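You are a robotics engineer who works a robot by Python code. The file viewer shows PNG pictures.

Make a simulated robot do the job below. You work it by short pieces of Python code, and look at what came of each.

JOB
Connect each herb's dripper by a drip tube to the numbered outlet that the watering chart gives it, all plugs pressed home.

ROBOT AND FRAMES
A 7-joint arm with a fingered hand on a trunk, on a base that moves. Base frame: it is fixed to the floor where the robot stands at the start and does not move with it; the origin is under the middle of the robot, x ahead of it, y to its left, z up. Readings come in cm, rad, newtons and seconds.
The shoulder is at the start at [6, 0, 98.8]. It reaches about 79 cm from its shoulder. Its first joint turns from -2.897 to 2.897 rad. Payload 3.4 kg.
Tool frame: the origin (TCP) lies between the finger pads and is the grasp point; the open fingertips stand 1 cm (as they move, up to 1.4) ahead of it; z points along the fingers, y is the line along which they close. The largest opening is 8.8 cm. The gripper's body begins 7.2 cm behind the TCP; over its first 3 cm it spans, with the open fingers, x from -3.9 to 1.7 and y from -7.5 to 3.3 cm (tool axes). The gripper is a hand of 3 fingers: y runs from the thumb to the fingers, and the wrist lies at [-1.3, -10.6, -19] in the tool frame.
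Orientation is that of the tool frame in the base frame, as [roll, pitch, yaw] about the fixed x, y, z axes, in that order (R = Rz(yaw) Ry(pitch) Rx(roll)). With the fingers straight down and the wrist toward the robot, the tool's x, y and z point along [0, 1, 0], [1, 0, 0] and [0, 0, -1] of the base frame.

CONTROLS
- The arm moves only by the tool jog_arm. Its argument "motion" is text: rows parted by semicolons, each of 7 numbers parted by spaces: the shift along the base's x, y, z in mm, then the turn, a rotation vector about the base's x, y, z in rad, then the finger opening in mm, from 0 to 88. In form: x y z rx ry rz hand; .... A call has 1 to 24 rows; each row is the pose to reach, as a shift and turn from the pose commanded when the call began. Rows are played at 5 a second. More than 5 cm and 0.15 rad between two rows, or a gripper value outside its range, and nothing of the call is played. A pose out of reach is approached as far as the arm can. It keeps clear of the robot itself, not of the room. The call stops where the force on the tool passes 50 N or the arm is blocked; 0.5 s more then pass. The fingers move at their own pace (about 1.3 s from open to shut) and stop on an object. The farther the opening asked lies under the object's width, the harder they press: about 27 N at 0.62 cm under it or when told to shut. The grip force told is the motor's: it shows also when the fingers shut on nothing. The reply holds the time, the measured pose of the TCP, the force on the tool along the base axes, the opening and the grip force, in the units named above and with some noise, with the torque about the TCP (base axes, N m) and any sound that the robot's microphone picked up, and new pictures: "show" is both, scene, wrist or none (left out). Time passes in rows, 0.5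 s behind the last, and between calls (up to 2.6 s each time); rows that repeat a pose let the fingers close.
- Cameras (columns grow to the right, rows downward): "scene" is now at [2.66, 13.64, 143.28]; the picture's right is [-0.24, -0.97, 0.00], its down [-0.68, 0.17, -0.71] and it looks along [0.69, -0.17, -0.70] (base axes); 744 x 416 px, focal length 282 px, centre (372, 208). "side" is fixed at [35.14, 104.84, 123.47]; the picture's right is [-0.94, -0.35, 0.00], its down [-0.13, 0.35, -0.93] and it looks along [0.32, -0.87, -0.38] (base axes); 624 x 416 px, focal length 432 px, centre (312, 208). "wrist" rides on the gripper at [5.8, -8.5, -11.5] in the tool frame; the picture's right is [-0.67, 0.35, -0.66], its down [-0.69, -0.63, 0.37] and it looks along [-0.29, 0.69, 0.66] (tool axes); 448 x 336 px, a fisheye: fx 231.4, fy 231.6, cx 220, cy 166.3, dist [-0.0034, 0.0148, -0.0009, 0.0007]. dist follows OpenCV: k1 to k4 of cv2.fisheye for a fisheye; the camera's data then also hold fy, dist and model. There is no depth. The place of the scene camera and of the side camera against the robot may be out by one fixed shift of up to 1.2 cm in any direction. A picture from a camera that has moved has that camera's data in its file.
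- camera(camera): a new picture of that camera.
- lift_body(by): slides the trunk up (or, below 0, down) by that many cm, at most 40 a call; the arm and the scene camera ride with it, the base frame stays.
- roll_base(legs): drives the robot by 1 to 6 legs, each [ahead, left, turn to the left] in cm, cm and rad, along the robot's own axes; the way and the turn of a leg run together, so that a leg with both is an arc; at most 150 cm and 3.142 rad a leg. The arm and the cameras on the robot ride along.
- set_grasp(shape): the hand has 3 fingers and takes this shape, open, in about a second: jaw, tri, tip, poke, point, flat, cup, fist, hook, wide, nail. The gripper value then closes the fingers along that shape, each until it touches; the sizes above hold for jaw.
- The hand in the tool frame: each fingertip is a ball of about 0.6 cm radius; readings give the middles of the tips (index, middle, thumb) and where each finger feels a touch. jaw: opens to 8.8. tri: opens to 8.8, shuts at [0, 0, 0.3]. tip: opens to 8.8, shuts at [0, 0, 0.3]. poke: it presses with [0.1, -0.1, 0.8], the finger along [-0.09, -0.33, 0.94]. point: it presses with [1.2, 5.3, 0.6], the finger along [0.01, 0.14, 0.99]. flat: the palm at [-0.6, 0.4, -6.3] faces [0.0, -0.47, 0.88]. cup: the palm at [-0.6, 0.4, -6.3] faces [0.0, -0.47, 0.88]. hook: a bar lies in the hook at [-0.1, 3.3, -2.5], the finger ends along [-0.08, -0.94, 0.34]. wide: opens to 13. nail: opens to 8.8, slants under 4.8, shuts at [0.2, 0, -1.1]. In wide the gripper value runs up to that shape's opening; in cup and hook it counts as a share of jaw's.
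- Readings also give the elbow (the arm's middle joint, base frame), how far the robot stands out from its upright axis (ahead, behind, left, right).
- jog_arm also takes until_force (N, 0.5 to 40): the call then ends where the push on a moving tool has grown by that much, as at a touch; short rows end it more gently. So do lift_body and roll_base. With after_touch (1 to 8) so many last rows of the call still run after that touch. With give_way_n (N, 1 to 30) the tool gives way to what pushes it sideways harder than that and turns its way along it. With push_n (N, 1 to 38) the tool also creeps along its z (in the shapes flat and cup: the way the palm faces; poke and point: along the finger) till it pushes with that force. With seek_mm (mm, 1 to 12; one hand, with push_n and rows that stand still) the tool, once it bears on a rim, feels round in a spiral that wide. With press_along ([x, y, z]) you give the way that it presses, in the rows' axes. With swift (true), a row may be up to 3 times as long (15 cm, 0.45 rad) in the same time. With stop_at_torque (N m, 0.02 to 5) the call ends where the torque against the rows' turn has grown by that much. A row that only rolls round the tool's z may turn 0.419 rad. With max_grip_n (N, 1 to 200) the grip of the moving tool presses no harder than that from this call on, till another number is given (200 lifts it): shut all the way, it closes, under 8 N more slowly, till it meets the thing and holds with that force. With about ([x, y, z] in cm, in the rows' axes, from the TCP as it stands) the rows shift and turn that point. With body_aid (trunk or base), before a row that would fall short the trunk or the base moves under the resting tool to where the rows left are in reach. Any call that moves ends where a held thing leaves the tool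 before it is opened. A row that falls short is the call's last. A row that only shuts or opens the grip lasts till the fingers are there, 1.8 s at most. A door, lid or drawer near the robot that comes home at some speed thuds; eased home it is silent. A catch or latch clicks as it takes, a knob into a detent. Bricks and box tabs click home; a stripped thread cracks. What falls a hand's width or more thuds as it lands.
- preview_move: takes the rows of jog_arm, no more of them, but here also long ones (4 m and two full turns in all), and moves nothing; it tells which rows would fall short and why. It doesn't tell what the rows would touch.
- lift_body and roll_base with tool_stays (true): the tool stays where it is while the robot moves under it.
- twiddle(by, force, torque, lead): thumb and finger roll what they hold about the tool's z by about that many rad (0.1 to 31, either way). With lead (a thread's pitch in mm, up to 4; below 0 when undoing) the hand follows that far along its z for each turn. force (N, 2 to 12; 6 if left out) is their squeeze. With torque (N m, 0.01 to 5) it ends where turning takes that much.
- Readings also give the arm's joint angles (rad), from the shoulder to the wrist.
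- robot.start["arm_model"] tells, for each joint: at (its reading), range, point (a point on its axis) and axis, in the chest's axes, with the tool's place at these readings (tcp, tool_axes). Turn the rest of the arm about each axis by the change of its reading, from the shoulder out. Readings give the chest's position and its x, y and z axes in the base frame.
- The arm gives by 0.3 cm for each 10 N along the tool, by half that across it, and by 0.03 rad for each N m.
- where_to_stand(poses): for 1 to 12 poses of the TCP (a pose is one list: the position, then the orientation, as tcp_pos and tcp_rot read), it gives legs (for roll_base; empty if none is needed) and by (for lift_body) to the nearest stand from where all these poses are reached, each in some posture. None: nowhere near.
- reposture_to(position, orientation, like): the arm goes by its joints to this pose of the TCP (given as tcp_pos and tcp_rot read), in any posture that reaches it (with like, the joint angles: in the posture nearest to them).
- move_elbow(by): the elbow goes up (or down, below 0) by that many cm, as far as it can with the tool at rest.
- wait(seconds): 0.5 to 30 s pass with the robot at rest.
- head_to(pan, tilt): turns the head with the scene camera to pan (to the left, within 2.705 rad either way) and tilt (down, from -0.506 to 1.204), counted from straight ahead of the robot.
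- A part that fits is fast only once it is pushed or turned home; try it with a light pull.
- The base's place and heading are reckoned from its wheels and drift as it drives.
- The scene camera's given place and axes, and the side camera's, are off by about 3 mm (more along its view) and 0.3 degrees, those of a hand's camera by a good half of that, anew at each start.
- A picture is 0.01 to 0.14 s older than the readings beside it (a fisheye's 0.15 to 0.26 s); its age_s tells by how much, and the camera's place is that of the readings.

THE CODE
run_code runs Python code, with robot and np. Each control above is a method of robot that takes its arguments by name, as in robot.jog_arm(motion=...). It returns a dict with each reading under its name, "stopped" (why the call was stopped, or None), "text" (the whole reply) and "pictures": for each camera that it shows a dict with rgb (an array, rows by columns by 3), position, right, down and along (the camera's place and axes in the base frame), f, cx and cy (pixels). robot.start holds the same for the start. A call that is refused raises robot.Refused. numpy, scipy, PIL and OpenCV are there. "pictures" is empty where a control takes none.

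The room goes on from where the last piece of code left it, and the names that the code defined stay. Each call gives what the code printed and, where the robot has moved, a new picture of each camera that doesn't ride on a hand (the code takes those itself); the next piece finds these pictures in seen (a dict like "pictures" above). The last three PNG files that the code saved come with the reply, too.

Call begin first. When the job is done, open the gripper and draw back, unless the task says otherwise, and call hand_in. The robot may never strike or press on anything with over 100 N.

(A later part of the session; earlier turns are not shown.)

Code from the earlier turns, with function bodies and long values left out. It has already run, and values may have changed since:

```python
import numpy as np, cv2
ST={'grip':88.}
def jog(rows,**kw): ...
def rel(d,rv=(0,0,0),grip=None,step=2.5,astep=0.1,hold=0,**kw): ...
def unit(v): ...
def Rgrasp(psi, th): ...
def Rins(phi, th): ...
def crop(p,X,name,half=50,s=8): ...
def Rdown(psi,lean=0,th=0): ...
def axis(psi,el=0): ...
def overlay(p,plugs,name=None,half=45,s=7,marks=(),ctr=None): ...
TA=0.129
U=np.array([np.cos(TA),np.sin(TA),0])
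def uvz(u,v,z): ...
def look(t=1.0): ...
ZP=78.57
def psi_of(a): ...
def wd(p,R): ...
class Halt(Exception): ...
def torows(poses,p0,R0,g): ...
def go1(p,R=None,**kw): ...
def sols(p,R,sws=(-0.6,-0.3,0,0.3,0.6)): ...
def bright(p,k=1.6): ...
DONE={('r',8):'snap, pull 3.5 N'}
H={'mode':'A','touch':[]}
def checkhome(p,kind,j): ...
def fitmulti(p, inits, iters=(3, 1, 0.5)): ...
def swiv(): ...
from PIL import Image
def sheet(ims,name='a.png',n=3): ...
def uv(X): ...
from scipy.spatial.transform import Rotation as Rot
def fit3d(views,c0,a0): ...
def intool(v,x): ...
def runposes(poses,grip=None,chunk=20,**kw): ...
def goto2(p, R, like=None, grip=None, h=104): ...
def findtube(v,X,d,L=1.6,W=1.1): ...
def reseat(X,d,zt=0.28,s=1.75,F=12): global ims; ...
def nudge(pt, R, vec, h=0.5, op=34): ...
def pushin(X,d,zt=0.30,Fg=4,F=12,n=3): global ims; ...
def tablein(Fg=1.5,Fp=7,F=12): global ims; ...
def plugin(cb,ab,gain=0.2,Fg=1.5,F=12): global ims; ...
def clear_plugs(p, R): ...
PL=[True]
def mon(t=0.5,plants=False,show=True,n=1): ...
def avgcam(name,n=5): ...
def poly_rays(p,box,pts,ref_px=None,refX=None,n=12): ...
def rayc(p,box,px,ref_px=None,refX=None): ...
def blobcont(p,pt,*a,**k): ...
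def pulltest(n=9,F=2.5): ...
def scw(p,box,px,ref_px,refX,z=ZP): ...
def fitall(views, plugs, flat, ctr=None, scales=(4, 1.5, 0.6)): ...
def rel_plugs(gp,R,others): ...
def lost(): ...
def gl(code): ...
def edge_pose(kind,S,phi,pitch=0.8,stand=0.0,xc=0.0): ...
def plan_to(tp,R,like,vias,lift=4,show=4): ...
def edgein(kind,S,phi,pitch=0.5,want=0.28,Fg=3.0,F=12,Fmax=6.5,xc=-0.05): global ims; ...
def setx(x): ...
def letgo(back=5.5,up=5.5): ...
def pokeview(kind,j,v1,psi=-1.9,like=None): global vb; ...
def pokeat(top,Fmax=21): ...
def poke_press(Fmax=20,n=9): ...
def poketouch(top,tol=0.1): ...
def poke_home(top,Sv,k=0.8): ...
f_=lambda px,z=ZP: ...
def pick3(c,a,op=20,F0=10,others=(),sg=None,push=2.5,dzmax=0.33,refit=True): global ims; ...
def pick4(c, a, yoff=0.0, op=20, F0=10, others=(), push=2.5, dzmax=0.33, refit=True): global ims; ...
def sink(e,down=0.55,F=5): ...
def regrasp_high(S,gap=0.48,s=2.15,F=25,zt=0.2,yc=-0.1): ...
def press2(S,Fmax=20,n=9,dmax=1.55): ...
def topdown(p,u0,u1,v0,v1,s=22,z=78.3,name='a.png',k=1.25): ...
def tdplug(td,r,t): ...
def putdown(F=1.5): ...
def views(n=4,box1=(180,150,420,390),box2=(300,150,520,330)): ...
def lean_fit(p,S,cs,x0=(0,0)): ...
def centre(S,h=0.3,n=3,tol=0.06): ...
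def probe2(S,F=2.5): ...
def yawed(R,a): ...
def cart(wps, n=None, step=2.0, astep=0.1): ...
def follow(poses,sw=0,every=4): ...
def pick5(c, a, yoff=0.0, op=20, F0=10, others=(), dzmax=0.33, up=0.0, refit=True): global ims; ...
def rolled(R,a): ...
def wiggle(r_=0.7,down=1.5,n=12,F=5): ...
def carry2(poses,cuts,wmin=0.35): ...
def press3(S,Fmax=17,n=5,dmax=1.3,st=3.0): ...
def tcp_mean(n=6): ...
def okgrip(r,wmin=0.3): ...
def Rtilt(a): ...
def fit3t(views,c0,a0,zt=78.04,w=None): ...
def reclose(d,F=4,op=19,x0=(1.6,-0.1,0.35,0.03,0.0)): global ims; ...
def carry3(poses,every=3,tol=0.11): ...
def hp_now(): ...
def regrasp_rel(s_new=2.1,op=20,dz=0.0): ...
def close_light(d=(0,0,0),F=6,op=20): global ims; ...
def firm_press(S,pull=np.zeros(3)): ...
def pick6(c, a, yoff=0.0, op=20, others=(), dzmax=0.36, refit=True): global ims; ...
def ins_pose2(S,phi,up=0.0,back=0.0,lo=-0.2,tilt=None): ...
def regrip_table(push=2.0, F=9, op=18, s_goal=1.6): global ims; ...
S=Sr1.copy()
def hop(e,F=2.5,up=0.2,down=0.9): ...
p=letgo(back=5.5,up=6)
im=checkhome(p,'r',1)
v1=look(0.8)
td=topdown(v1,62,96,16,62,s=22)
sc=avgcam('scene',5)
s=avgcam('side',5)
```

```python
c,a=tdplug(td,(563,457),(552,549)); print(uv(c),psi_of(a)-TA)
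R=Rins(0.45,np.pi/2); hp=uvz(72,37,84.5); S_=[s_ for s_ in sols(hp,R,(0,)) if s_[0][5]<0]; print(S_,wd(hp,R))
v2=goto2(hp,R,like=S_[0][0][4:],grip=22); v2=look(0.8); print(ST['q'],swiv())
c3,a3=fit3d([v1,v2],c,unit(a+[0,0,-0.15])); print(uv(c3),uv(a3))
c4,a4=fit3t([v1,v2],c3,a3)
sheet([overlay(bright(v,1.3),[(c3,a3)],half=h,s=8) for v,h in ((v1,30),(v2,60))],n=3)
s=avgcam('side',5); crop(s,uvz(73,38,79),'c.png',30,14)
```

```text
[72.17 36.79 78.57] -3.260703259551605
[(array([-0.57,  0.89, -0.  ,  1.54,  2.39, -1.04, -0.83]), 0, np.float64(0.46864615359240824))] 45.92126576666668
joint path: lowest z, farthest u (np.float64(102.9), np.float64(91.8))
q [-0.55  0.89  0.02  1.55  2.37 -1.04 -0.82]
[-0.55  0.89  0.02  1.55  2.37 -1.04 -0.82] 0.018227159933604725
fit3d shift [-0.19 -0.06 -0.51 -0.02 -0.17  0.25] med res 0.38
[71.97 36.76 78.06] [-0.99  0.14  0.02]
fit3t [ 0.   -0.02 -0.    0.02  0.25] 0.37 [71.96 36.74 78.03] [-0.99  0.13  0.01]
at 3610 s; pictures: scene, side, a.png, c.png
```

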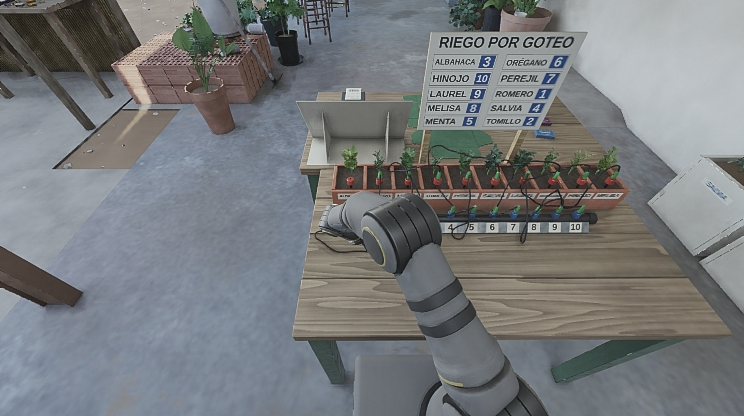

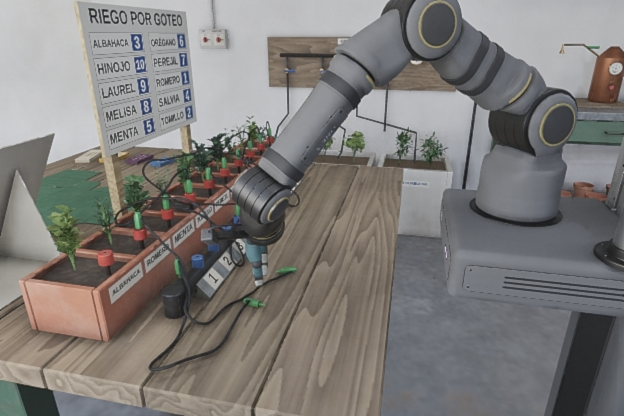

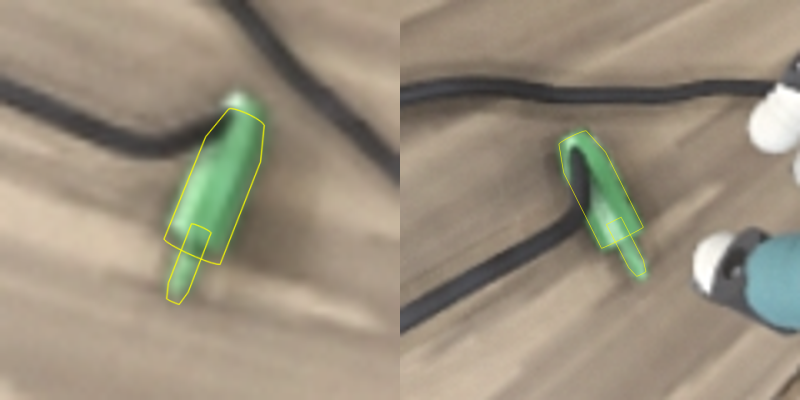

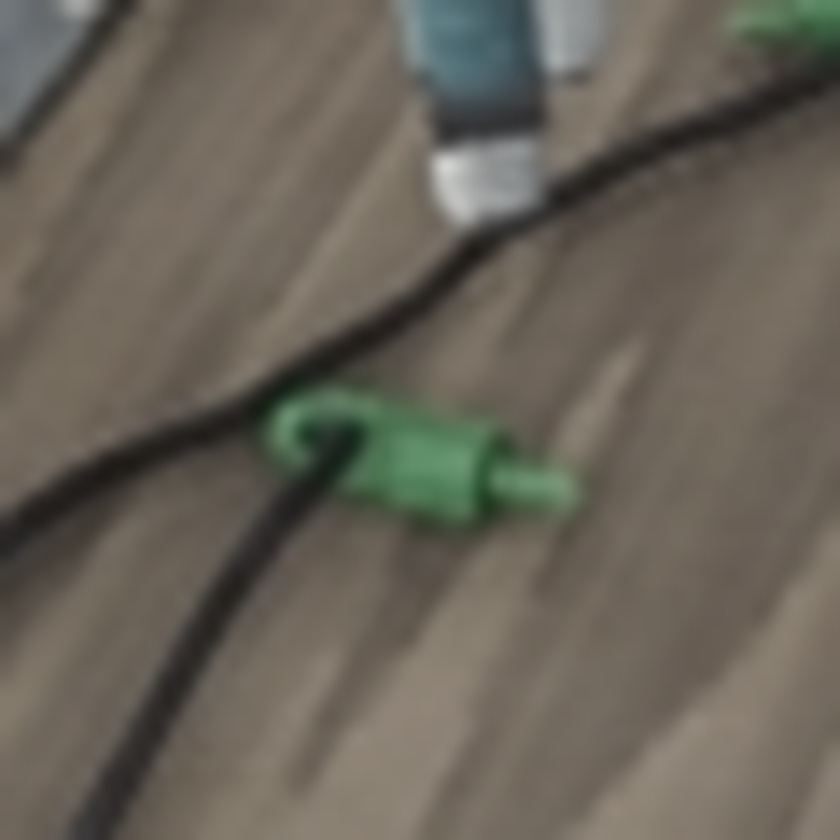

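```python
c,a=fitmulti(v2,[(np.r_[c3[:2],ZP],unit(a3*[1,1,0]))],iters=(4,3,1,0.5))[0]; c1,a1=fitmulti(v1,[(c,a)])[0]; print(uv(c),uv(a),uv(c1),uv(a1))
R=Rgrasp(psi_of(a)+0.35,0); g=c-a*1.2; gp=g-R@np.array([0,-0.08,0.3]); print(hp_now(),psi_of(a)+0.35+np.pi)
go1(gp+[0,0,2.5],R,grip=20,step=1.5); v3=look(0.6); c2,a2=fitmulti(v3,[(c,a)])[0]; print(uv(c2),uv(a2))
ims=[overlay(bright(v2,1.3),[(c,a)],half=50,s=6),overlay(bright(v3,1.3),[(c2,a2)],half=50,s=6,marks=[gp+R@[0,-1.75,0.3],gp+R@[0.5,1.6,0.3],gp+R@[-0.9,1.6,0.3]])]; sheet(ims)
```

```text
multi [([66.81, 45.7], -3.14)] 0.24
multi [([67.0, 45.42], -3.14)] 0.17
[71.96 37.07 78.57] [-0.99  0.12  0.  ] [72.12 36.77 78.57] [-0.99  0.12  0.  ]
(np.float64(0.44898813972623564), np.float64(1.5700324339991782)) 0.3541339136038224
multi [([66.95, 45.6], -3.12)] 0.26
[72.08 36.95 78.57] [-0.99  0.1   0.  ]
at 3611 s; pictures: scene, side, a.png
```

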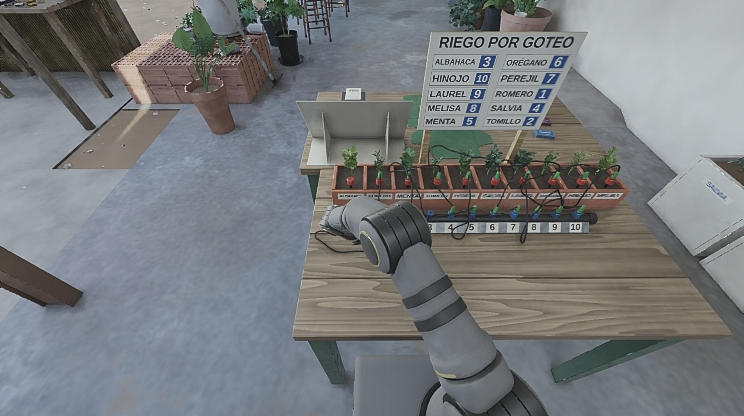

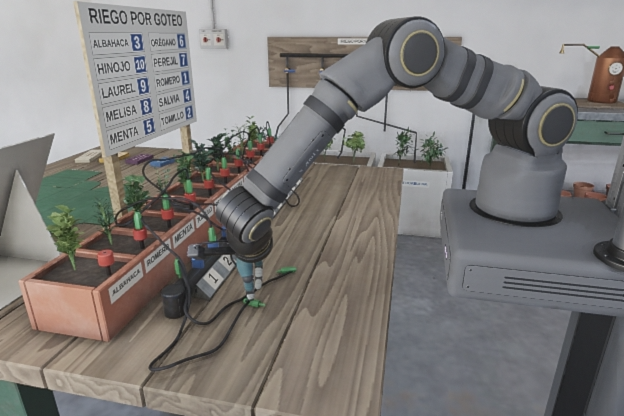

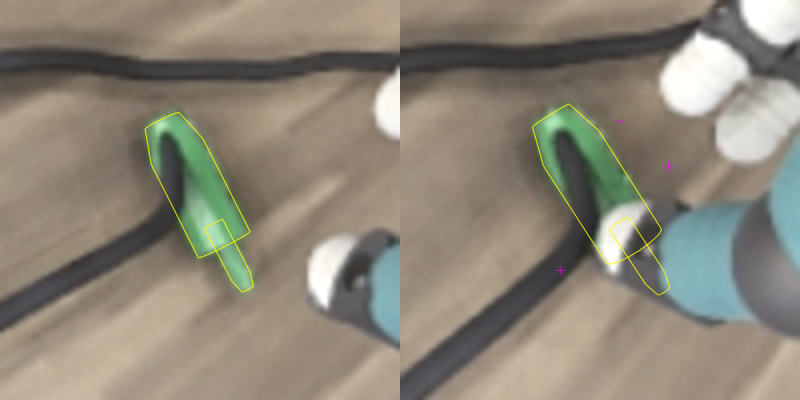

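```python
c,a=c2,a2; g=c-a*1.2; gp=g-R@np.array([0,-0.08,0.3]); d=gp-ST['p']
r=jog([[d[0]*10,d[1]*10,-4,0,0,0,20],[d[0]*10,d[1]*10,-10,0,0,0,20]]+[[d[0]*10,d[1]*10,-10-0.85*(i+1),0,0,0,20] for i in range(21)],until_force=2); v4=look(0.5)
print(r['stopped'] is not None,'dz',ST['p'][2]-gp[2],r.get('touch'),ST['r']['mean force'])
ims=[overlay(bright(v4,1.3),[(c,a)],half=45,s=6)]
s=avgcam('side',3); crop(s,uvz(73,38,79),'c.png',30,14); sheet(ims)
```

```text
True dz 0.362791459917986 None [0.07, -0.02, 0.25]
at 3617 s; pictures: scene, side, c.png, a.png
```

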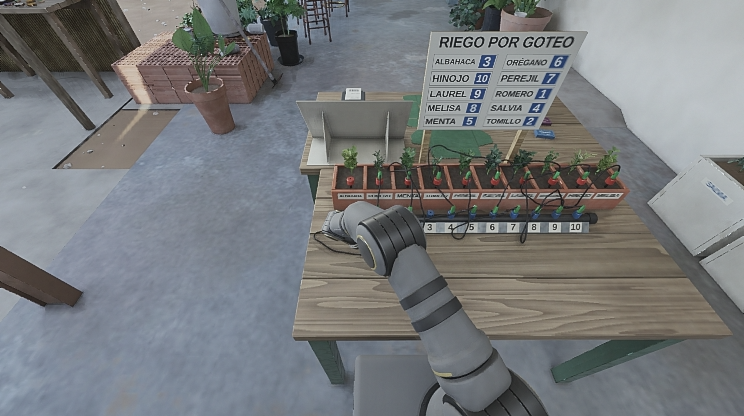

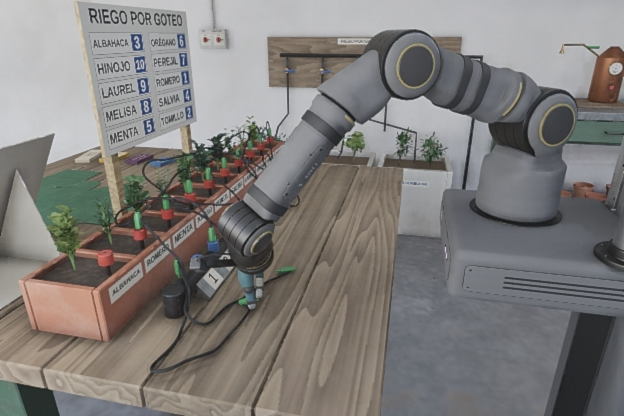

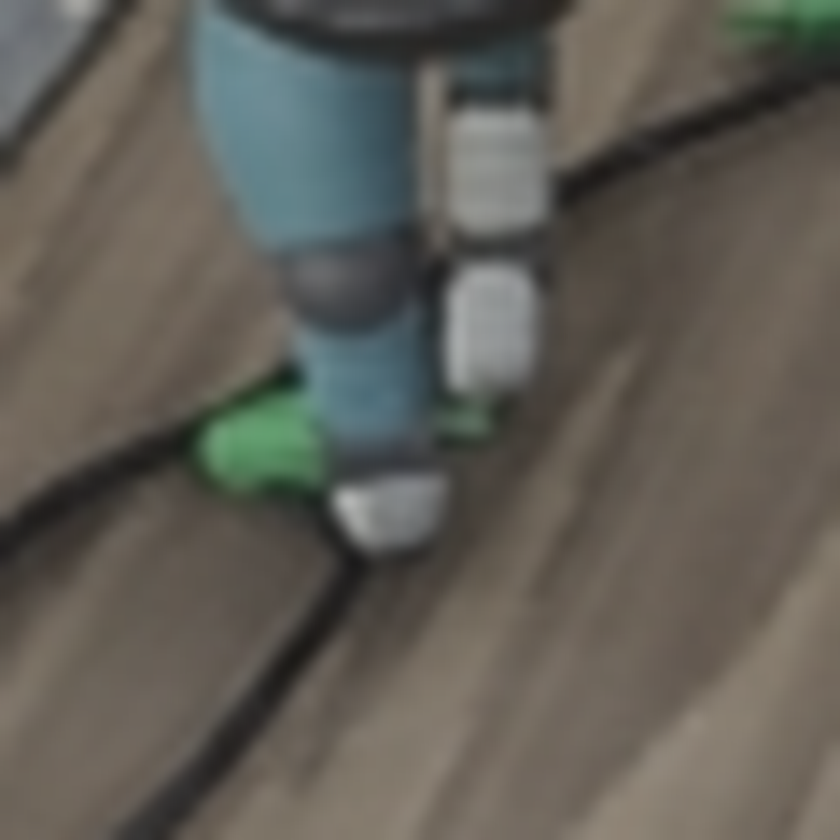

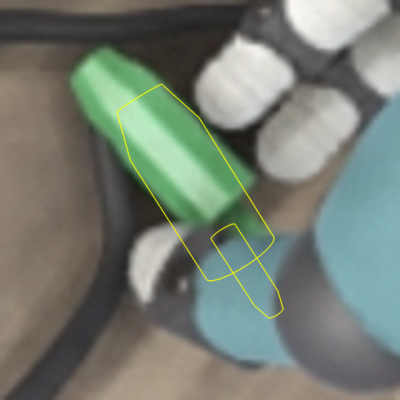

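```python
piv=uvz(75.8,37.8,0); p0=ST['p'].copy()+[0,0,-0.1]; R0=ST['R'].copy(); piv[2]=p0[2]
poses=[]
for i in range(1,13):
    Q=Rot.from_rotvec([0,0,1.2*i/12]).as_matrix(); poses.append((piv+Q@(p0-piv),Q@R0))
follow(poses,every=4)
r=jog(torows(poses,ST['p'],ST['R'],20),until_force=5); v4=look(0.5); print(r['stopped'],uv(ST['p']),ST['r'].get('touch'),ST['r']['mean force'],ST['q'])
ims=[overlay(bright(v4,1.3),[],half=60,s=5,ctr=ST['p'])]
s=avgcam('side',3); crop(s,uvz(74,36,79),'c.png',30,14); sheet(ims)
```

```text
0 [73.47 36.46 79.13] [-0.54  1.07 -0.    1.41  2.36 -0.98 -0.81] m 0.51 jump 0.07 wd 48.0
4 [74.17 35.65 79.13] [-0.51  0.96 -0.    1.64  2.04 -0.72 -0.87] m 0.83 jump 0.09 wd 44.1
8 [75.14 35.19 79.13] [-0.43  0.9  -0.    1.78  1.58 -0.48 -0.83] m 0.78 jump 0.13 wd 41.4
11 [75.94 35.11 79.13] [-0.35  0.88 -0.    1.83  1.08 -0.32 -0.67] m 0.74 jump 0.19 wd 40.5
None [75.92 35.14 79.15] None [-0.38, -0.45, 1.23] [-0.52  0.9  -0.2   1.82  1.03 -0.21 -0.49]
at 3620 s; pictures: scene, side, c.png, a.png
```

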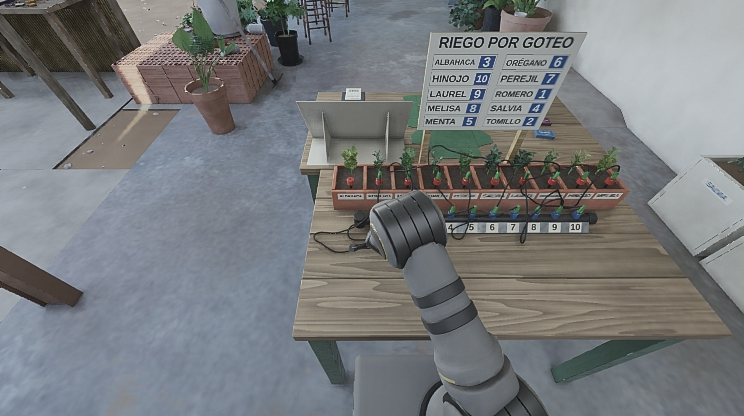

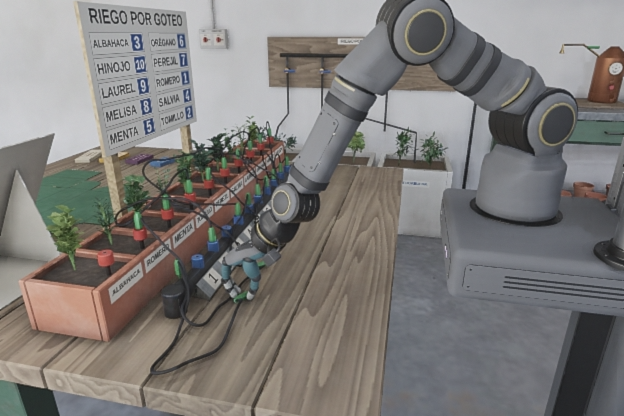

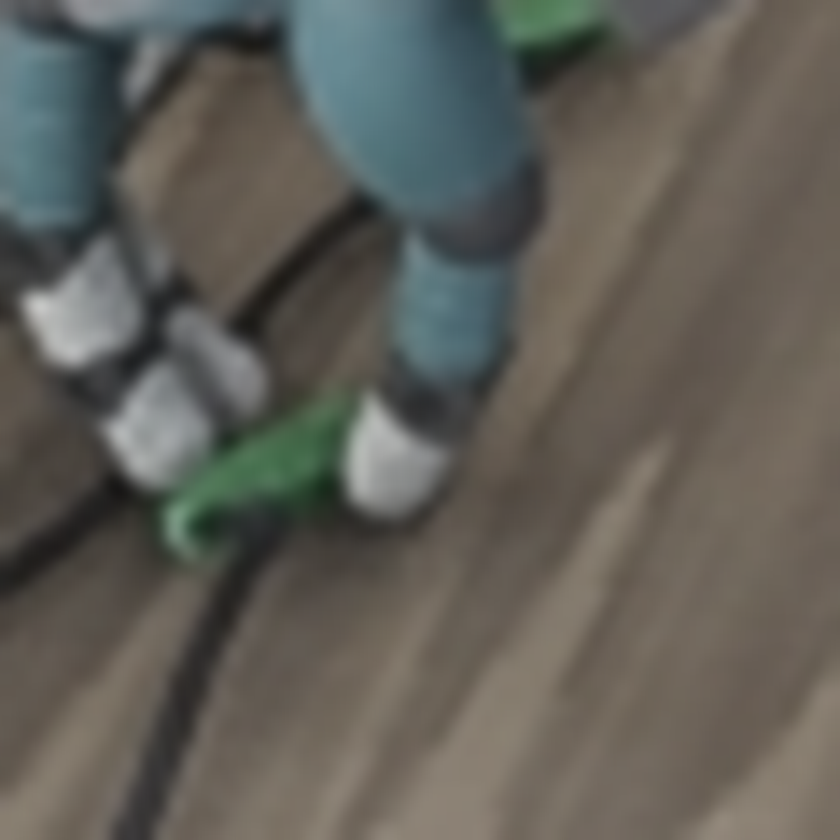

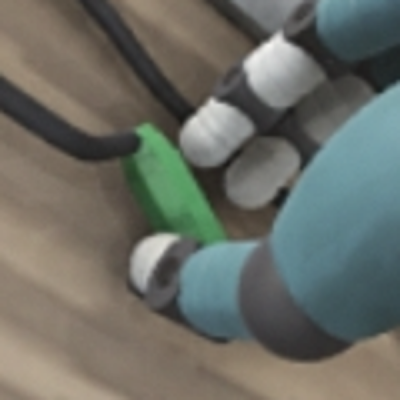

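```python
c0=v4['tp']+v4['tR']@[-1.0,-0.4,0.5]; c0[2]=ZP; a0=axis(psi_of(-v4['tR'][:,0])-0.4)
c,a=fitmulti(v4,[(c0,a0)],iters=(5,3,2,1,0.5))[0]; print(uv(c),uv(a),(c-v4['tp'])@v4['tR'],a@v4['tR'])
ims=[overlay(bright(v4,1.3),[(c,a)],half=45,s=6)]; sheet(ims)
```

```text
multi [([70.3, 43.34], -1.99)] 0.18
[75.13 34.29 78.57] [-0.52 -0.86  0.  ] [-0.95 -0.66  0.59] [-0.92 -0.39  0.01]
at 3620 s; pictures: a.png
```

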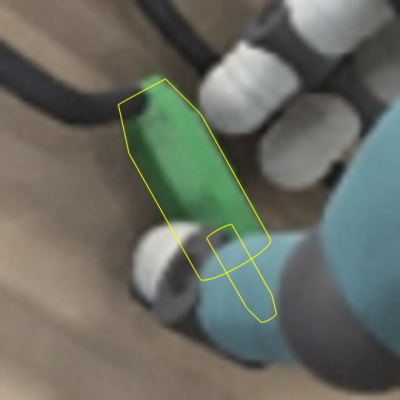

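```python
R=ST['R'].copy(); e=R@np.array([0.35,-0.1,0])*10
jog([[e[0]/2,e[1]/2,0.5,0,0,-0.08,19],[e[0],e[1],0.5,0,0,-0.16,17],[e[0],e[1],0,0,0,-0.16,15]]); v=look(0.5); ims=[overlay(bright(v,1.3),[],half=45,s=6,ctr=ST['p'])]
r=jog([[0,0,-0.5*(i+1),0,0,0,15] for i in range(8)],until_force=2); print(r.get('touch'),ST['p'][2])
r=jog([[0]*7]*5,max_grip_n=5); print('shut',r['width'],r['grip_force'],r.get('touch'))
H.update(mode='A',touch=[],x=np.array([1.45,-0.1,0.4,0.02,0.0]),snap=False)
mon(0.6,n=2); print(ST['r'].get('touch'),ST['r']['mean force'],ST['p'][2]); sheet(ims)
```

```text
[[0.83, 1.32, 1.1], None, None] 79.06
shut 0.59 4.6 [[0.49, 0.45, 0.48], [-0.87, 0.52, 0.28], [-0.05, -0.8, 0.24]]
t 3626 w 0.59 g 5.2 x [ 1.56 -0.14  0.51  0.02  0.02  0.24] tip [-2.64 -0.19  0.46] (0.22, 51, np.float64(-0.12), np.float64(-0.0)) 
[[0.49, 0.56, 0.53], [-0.94, 0.53, 0.3], [0.02, -0.73, 0.29]] [-0.06, 0.0, 0.24] 78.9345945001554
at 3626 s; pictures: scene, side, a.png
```

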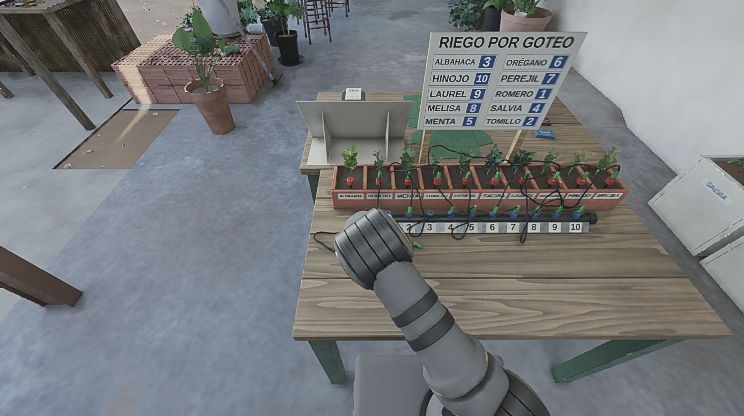

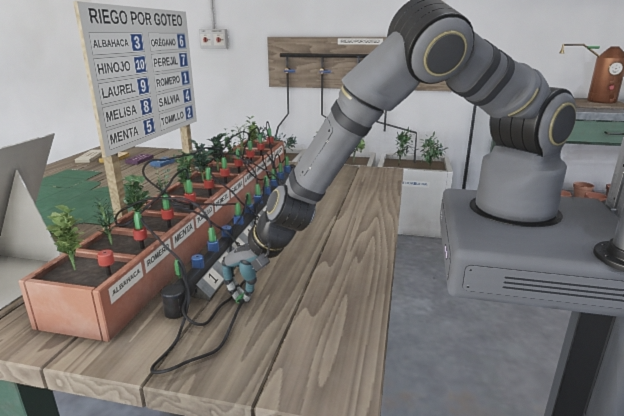

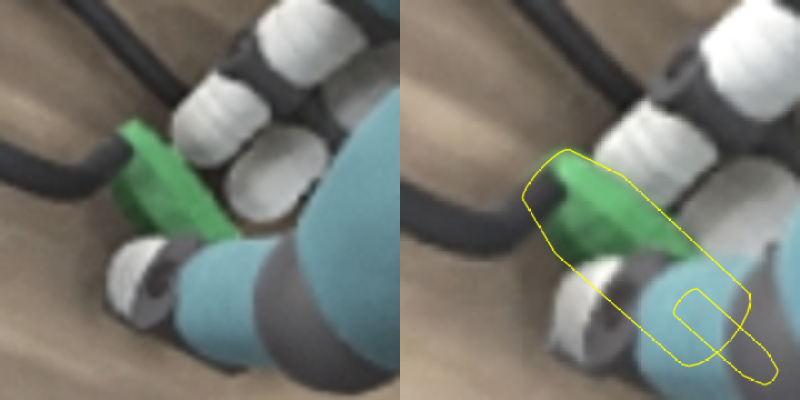

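```python
h0,t0=hp_now(); print(h0,t0,ST['q'],swiv())
ps_=cart([(ST['p'].copy(),h0,t0),(uvz(74.5,35.5,79.6),h0,t0),(uvz(60,36,79.6),1.1,t0)],step=1.5); follow(ps_,every=4)
runposes(ps_); mon(0.5); print(ST['r'].get('touch'),ST['r']['mean force'])
s=avgcam('side',3); crop(s,uvz(74,42,80),'c.png',110,4.0.__int__())
Image.fromarray(np.asarray(bright(ST['w'],1.2)['rgb'])).resize((896,672),Image.BICUBIC).save('b.png')
```

```text
1.3995595159234444 1.5785728165345192 [-0.78  0.97 -0.44  1.78  1.69 -0.13 -0.83] -0.3803793147002079
0 [75.22 35.55 79.27] [-0.4   0.88 -0.    1.82  1.38 -0.41 -0.78] m 0.74 jump 0.31 wd 40.6
4 [70.15 35.65 79.6 ] [-0.48  0.8  -0.    2.    1.36 -0.49 -0.59] m 0.56 jump 0.05 wd 36.8
8 [64.35 35.85 79.6 ] [-0.6   0.74 -0.    2.17  1.44 -0.58 -0.41] m 0.40 jump 0.04 wd 33.1
11 [60.  36.  79.6] [-0.71  0.7  -0.    2.26  1.55 -0.62 -0.3 ] m 0.30 jump 0.04 wd 30.8
t 3629 w 0.59 g 5.0 x [ 1.54 -0.13  0.51  0.01  0.02  0.13] tip [-2.62 -0.17  0.46] (0.15, 60, np.float64(-0.12), np.float64(-0.02)) 
[[0.52, 0.44, 0.41], [-0.88, 0.5, 0.36], [0.04, -0.71, 0.31]] [-0.16, 0.46, 0.1]
at 3629 s; pictures: scene, side, c.png, b.png
```

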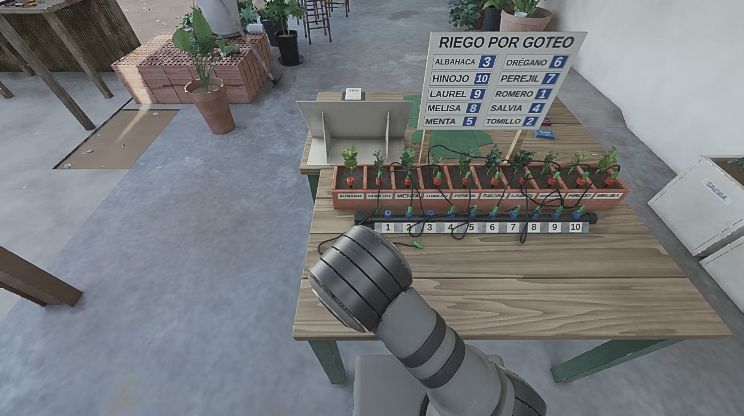

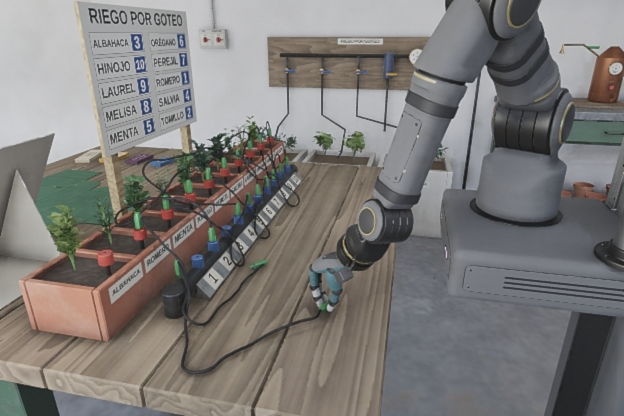

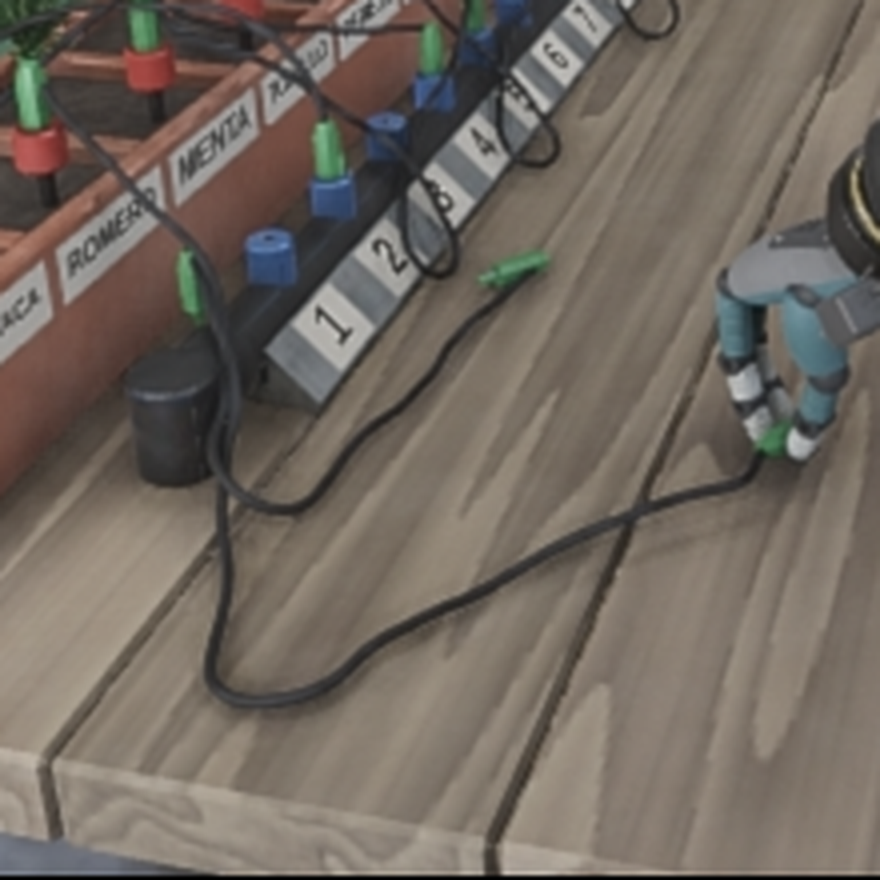

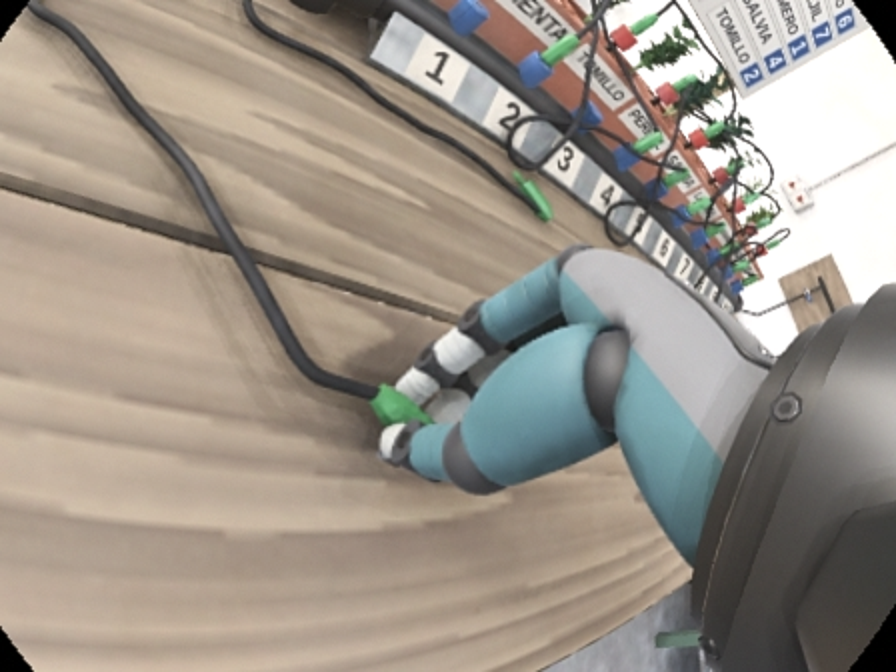

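```python
h0,t0=hp_now()
ps_=cart([(ST['p'].copy(),h0,t0),(uvz(69.5,37.5,79.6),1.05,np.pi/2)],step=1.5); runposes(ps_); mon(0.5); print(ST['q'],swiv())
ims=[]
try:
    z1,z2=regrip_table(2.0,F=9,s_goal=1.65)
except Halt as e: print('halt',e)
sheet(ims,n=4)
s=avgcam('side',3); crop(s,uvz(74,42,80),'c.png',110,4)
```

```text
t 3632 w 0.59 g 4.8 x [ 1.46 -0.12  0.5  -0.    0.03  0.23] tip [-2.54 -0.12  0.43] (0.3, 58, np.float64(-0.12), np.float64(-0.04)) 
[-0.77  0.85 -0.2   1.89  1.96 -0.51 -0.77] -0.15949994492721226
multi [([62.91, 44.08], -2.34)] 0.19
halt plug moved
at 3636 s; pictures: scene, side, a.png, c.png
```

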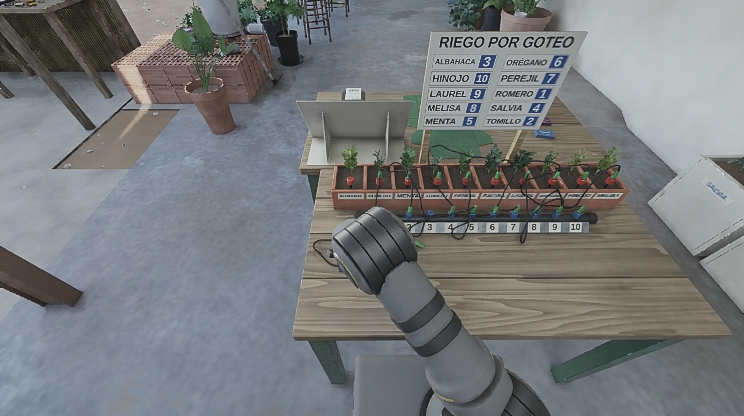

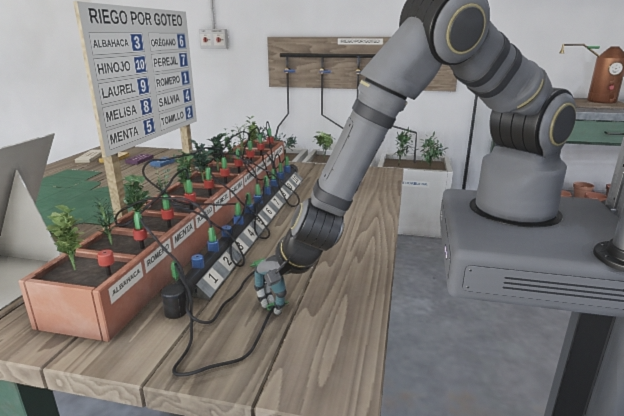

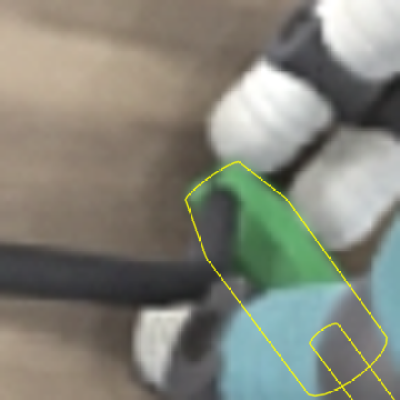

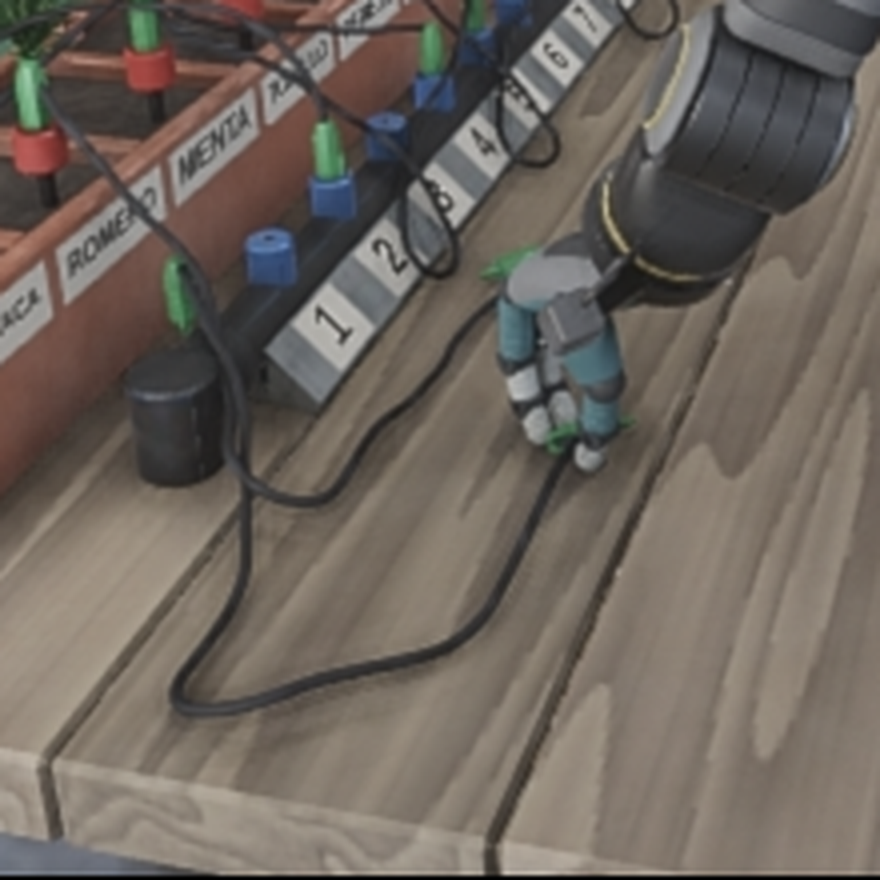

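```python
v=look(0.5); c1,a1=fitmulti(v,[(np.array([62.91,44.08,ZP]),axis(-2.34))])[0]
R=Rgrasp(psi_of(a1)+0.1,0); gp=c1-a1*1.35-R@np.array([0,-0.08,0.3]); d=(gp-ST['p'])*10; rv=Rot.from_matrix(R@ST['R'].T).as_rotvec(); print(d,rv)
jog([[d[0]*(i+1)/3,d[1]*(i+1)/3,0.5,*(rv*(i+1)/3),18] for i in range(3)]+[[d[0],d[1],0.5-0.5*(i+1),*rv,18] for i in range(10)],until_force=1.5); v=look(0.5); ims=[intool(v,[1.35,-0.1,0.4,0,0])]
r=jog([[0]*7]*5,max_grip_n=5); print('shut',r['width'],r['grip_force'],r.get('touch'))
H.update(mode='A',touch=[],x=np.array([1.45,-0.1,0.4,0.02,0.0]),snap=False)
mon(0.6,n=2); print(ST['r'].get('touch'),ST['r']['mean force'],ST['p'][2]); lost()
h0,t0=hp_now()
ps_=cart([(ST['p'].copy(),h0,t0),(ST['p']+[0,0,0.5],h0,t0),(uvz(68.8,32.5,79.5),1.55,np.pi/2)],step=1.0); runposes(ps_); mon(0.5); print(ST['q'],swiv())
sheet(ims,n=4); s=avgcam('side',3); crop(s,uvz(74,42,80),'c.png',110,4)
```

```text
multi [([62.92, 44.07], -2.34)] 0.19
[-3.44 -8.87 -1.74] [ 0.    0.   -0.15]
shut 0.48 4.6 [[0.51, 0.77, 0.34], [-0.95, 0.53, 0.36], [-0.02, -0.59, 0.4]]
t 3642 w 0.60 g 5.2 x [ 1.44 -0.01  0.47  0.1  -0.07  0.23] tip [-2.5  -0.26  0.65] (0.17, 58, np.float64(-0.01), np.float64(0.15)) 
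[[0.49, 0.68, 0.29], [-0.82, 0.55, 0.39], [-0.04, -0.68, 0.47]] [0.41, -0.65, 1.13] 79.04156417191378
t 3645 w 0.31 g 4.9 x [ 1.51 -0.01  0.45  0.08 -0.14  0.34] tip [-2.55 -0.22  0.8 ] (0.32, 55, np.float64(-0.01), np.float64(0.09)) 
[-0.53  0.75 -0.18  2.15  0.6  -0.36 -0.05] -0.13495641415149479
at 3645 s; pictures: scene, side, a.png, c.png
```

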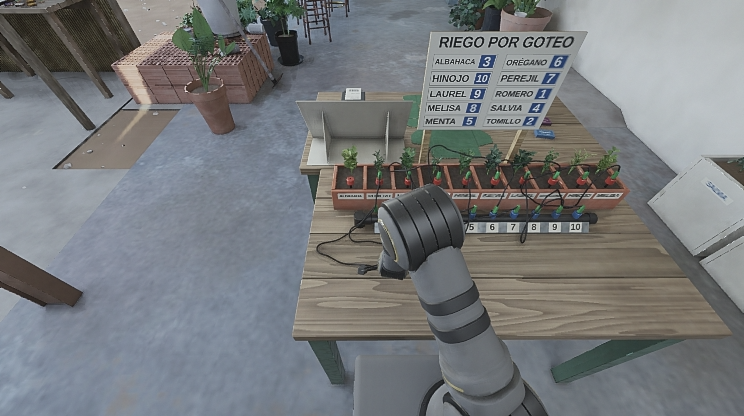

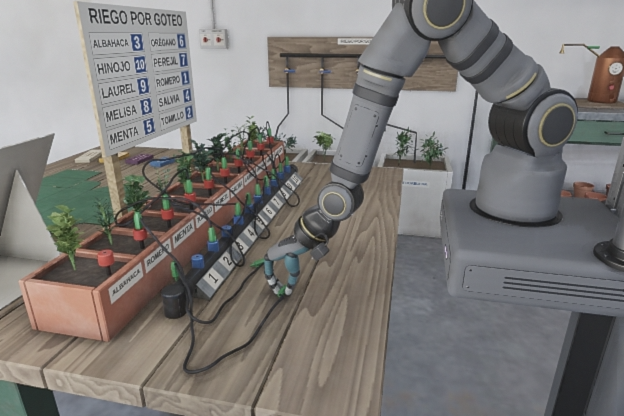

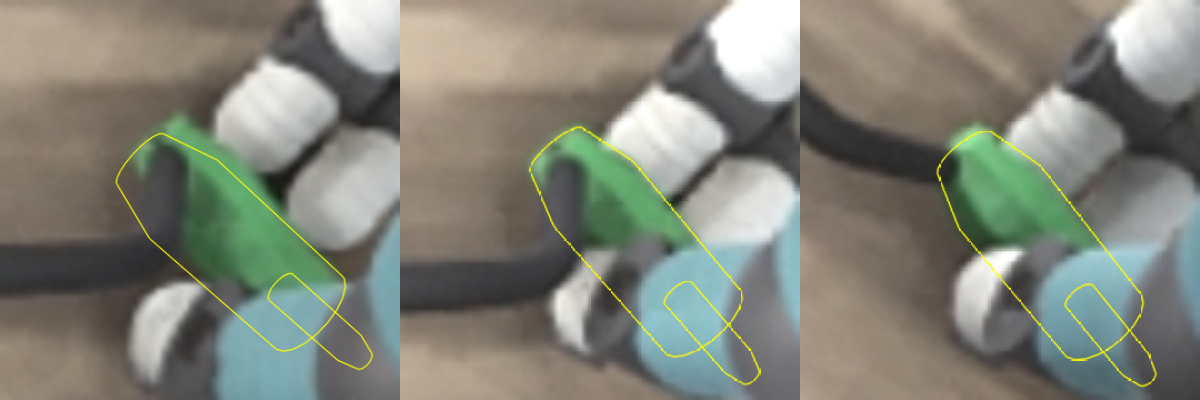

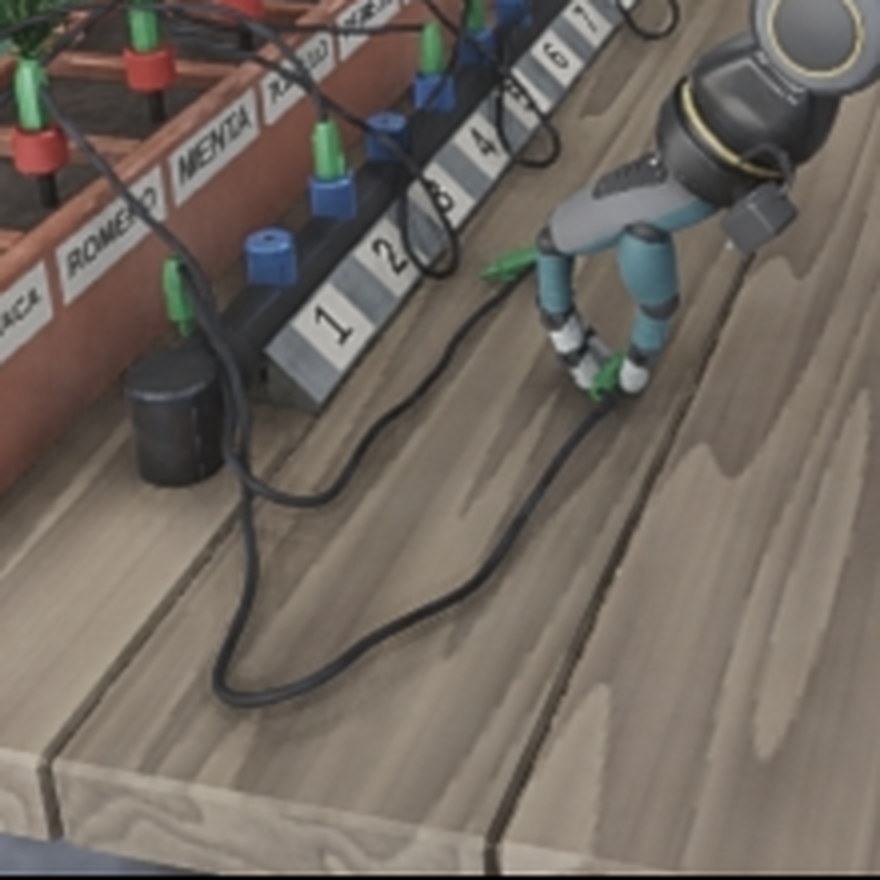

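```python
ims=[]; setx([1.5,-0.05,0.45,0.05,0.0])
try:
    for push in (1.5,2.0):
        z1,z2=regrip_table(push,F=9,s_goal=1.7); t=ST['r'].get('touch')
        if 0.2<=z2<=0.43 and abs(z2-z1)<0.05 and 1.35<H['x'][0]<1.78: print('good'); break
except Halt as e: print('halt',e)
sheet(ims,n=4)
s=avgcam('side',3); crop(s,uvz(74,42,80),'c.png',110,4)
```

```text
multi [([63.74, 39.47], -1.89)] 0.29
shut 0.75 8.8 [[0.63, 0.51, 0.26], [-0.92, 0.55, 0.35], [0.07, -0.62, 0.35]] None
t 3655 w 0.74 g 8.7 x [1.16 0.   0.54 0.05 0.01 0.06] tip [-2.23 -0.1   0.51] (0.19, 57, np.float64(-0.01), np.float64(0.02)) 
t 3656 w 0.74 g 8.7 x [ 1.07 -0.01  0.52  0.01 -0.02  0.21] tip [-2.15 -0.03  0.58] (0.22, 55, np.float64(0.0), np.float64(-0.02)) 
     [[0.58, 0.56, 0.29], [-0.84, 0.68, 0.3], [-0.03, -0.64, 0.35]]
multi [([63.9, 40.31], -2.17)] 0.21
shut 0.72 9.3 [[0.47, 0.61, 0.39], [-0.76, 0.51, 0.26], [0.04, -0.72, 0.31]] None
t 3666 w 0.69 g 9.2 x [ 0.91 -0.08  0.5   0.05  0.    0.09] tip [-1.99 -0.17  0.5 ] (0.18, 66, np.float64(-0.1), np.float64(-0.0)) 
t 3668 w 0.69 g 8.8 x [ 0.76 -0.09  0.48  0.02 -0.    0.27] tip [-1.84 -0.13  0.48] (0.12, 67, np.float64(-0.09), np.float64(0.0)) 
     [[0.49, 0.52, 0.3], [-0.75, 0.54, 0.35], [-0.02, -0.62, 0.21]]
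at 3667 s; pictures: scene, side, a.png, c.png
```

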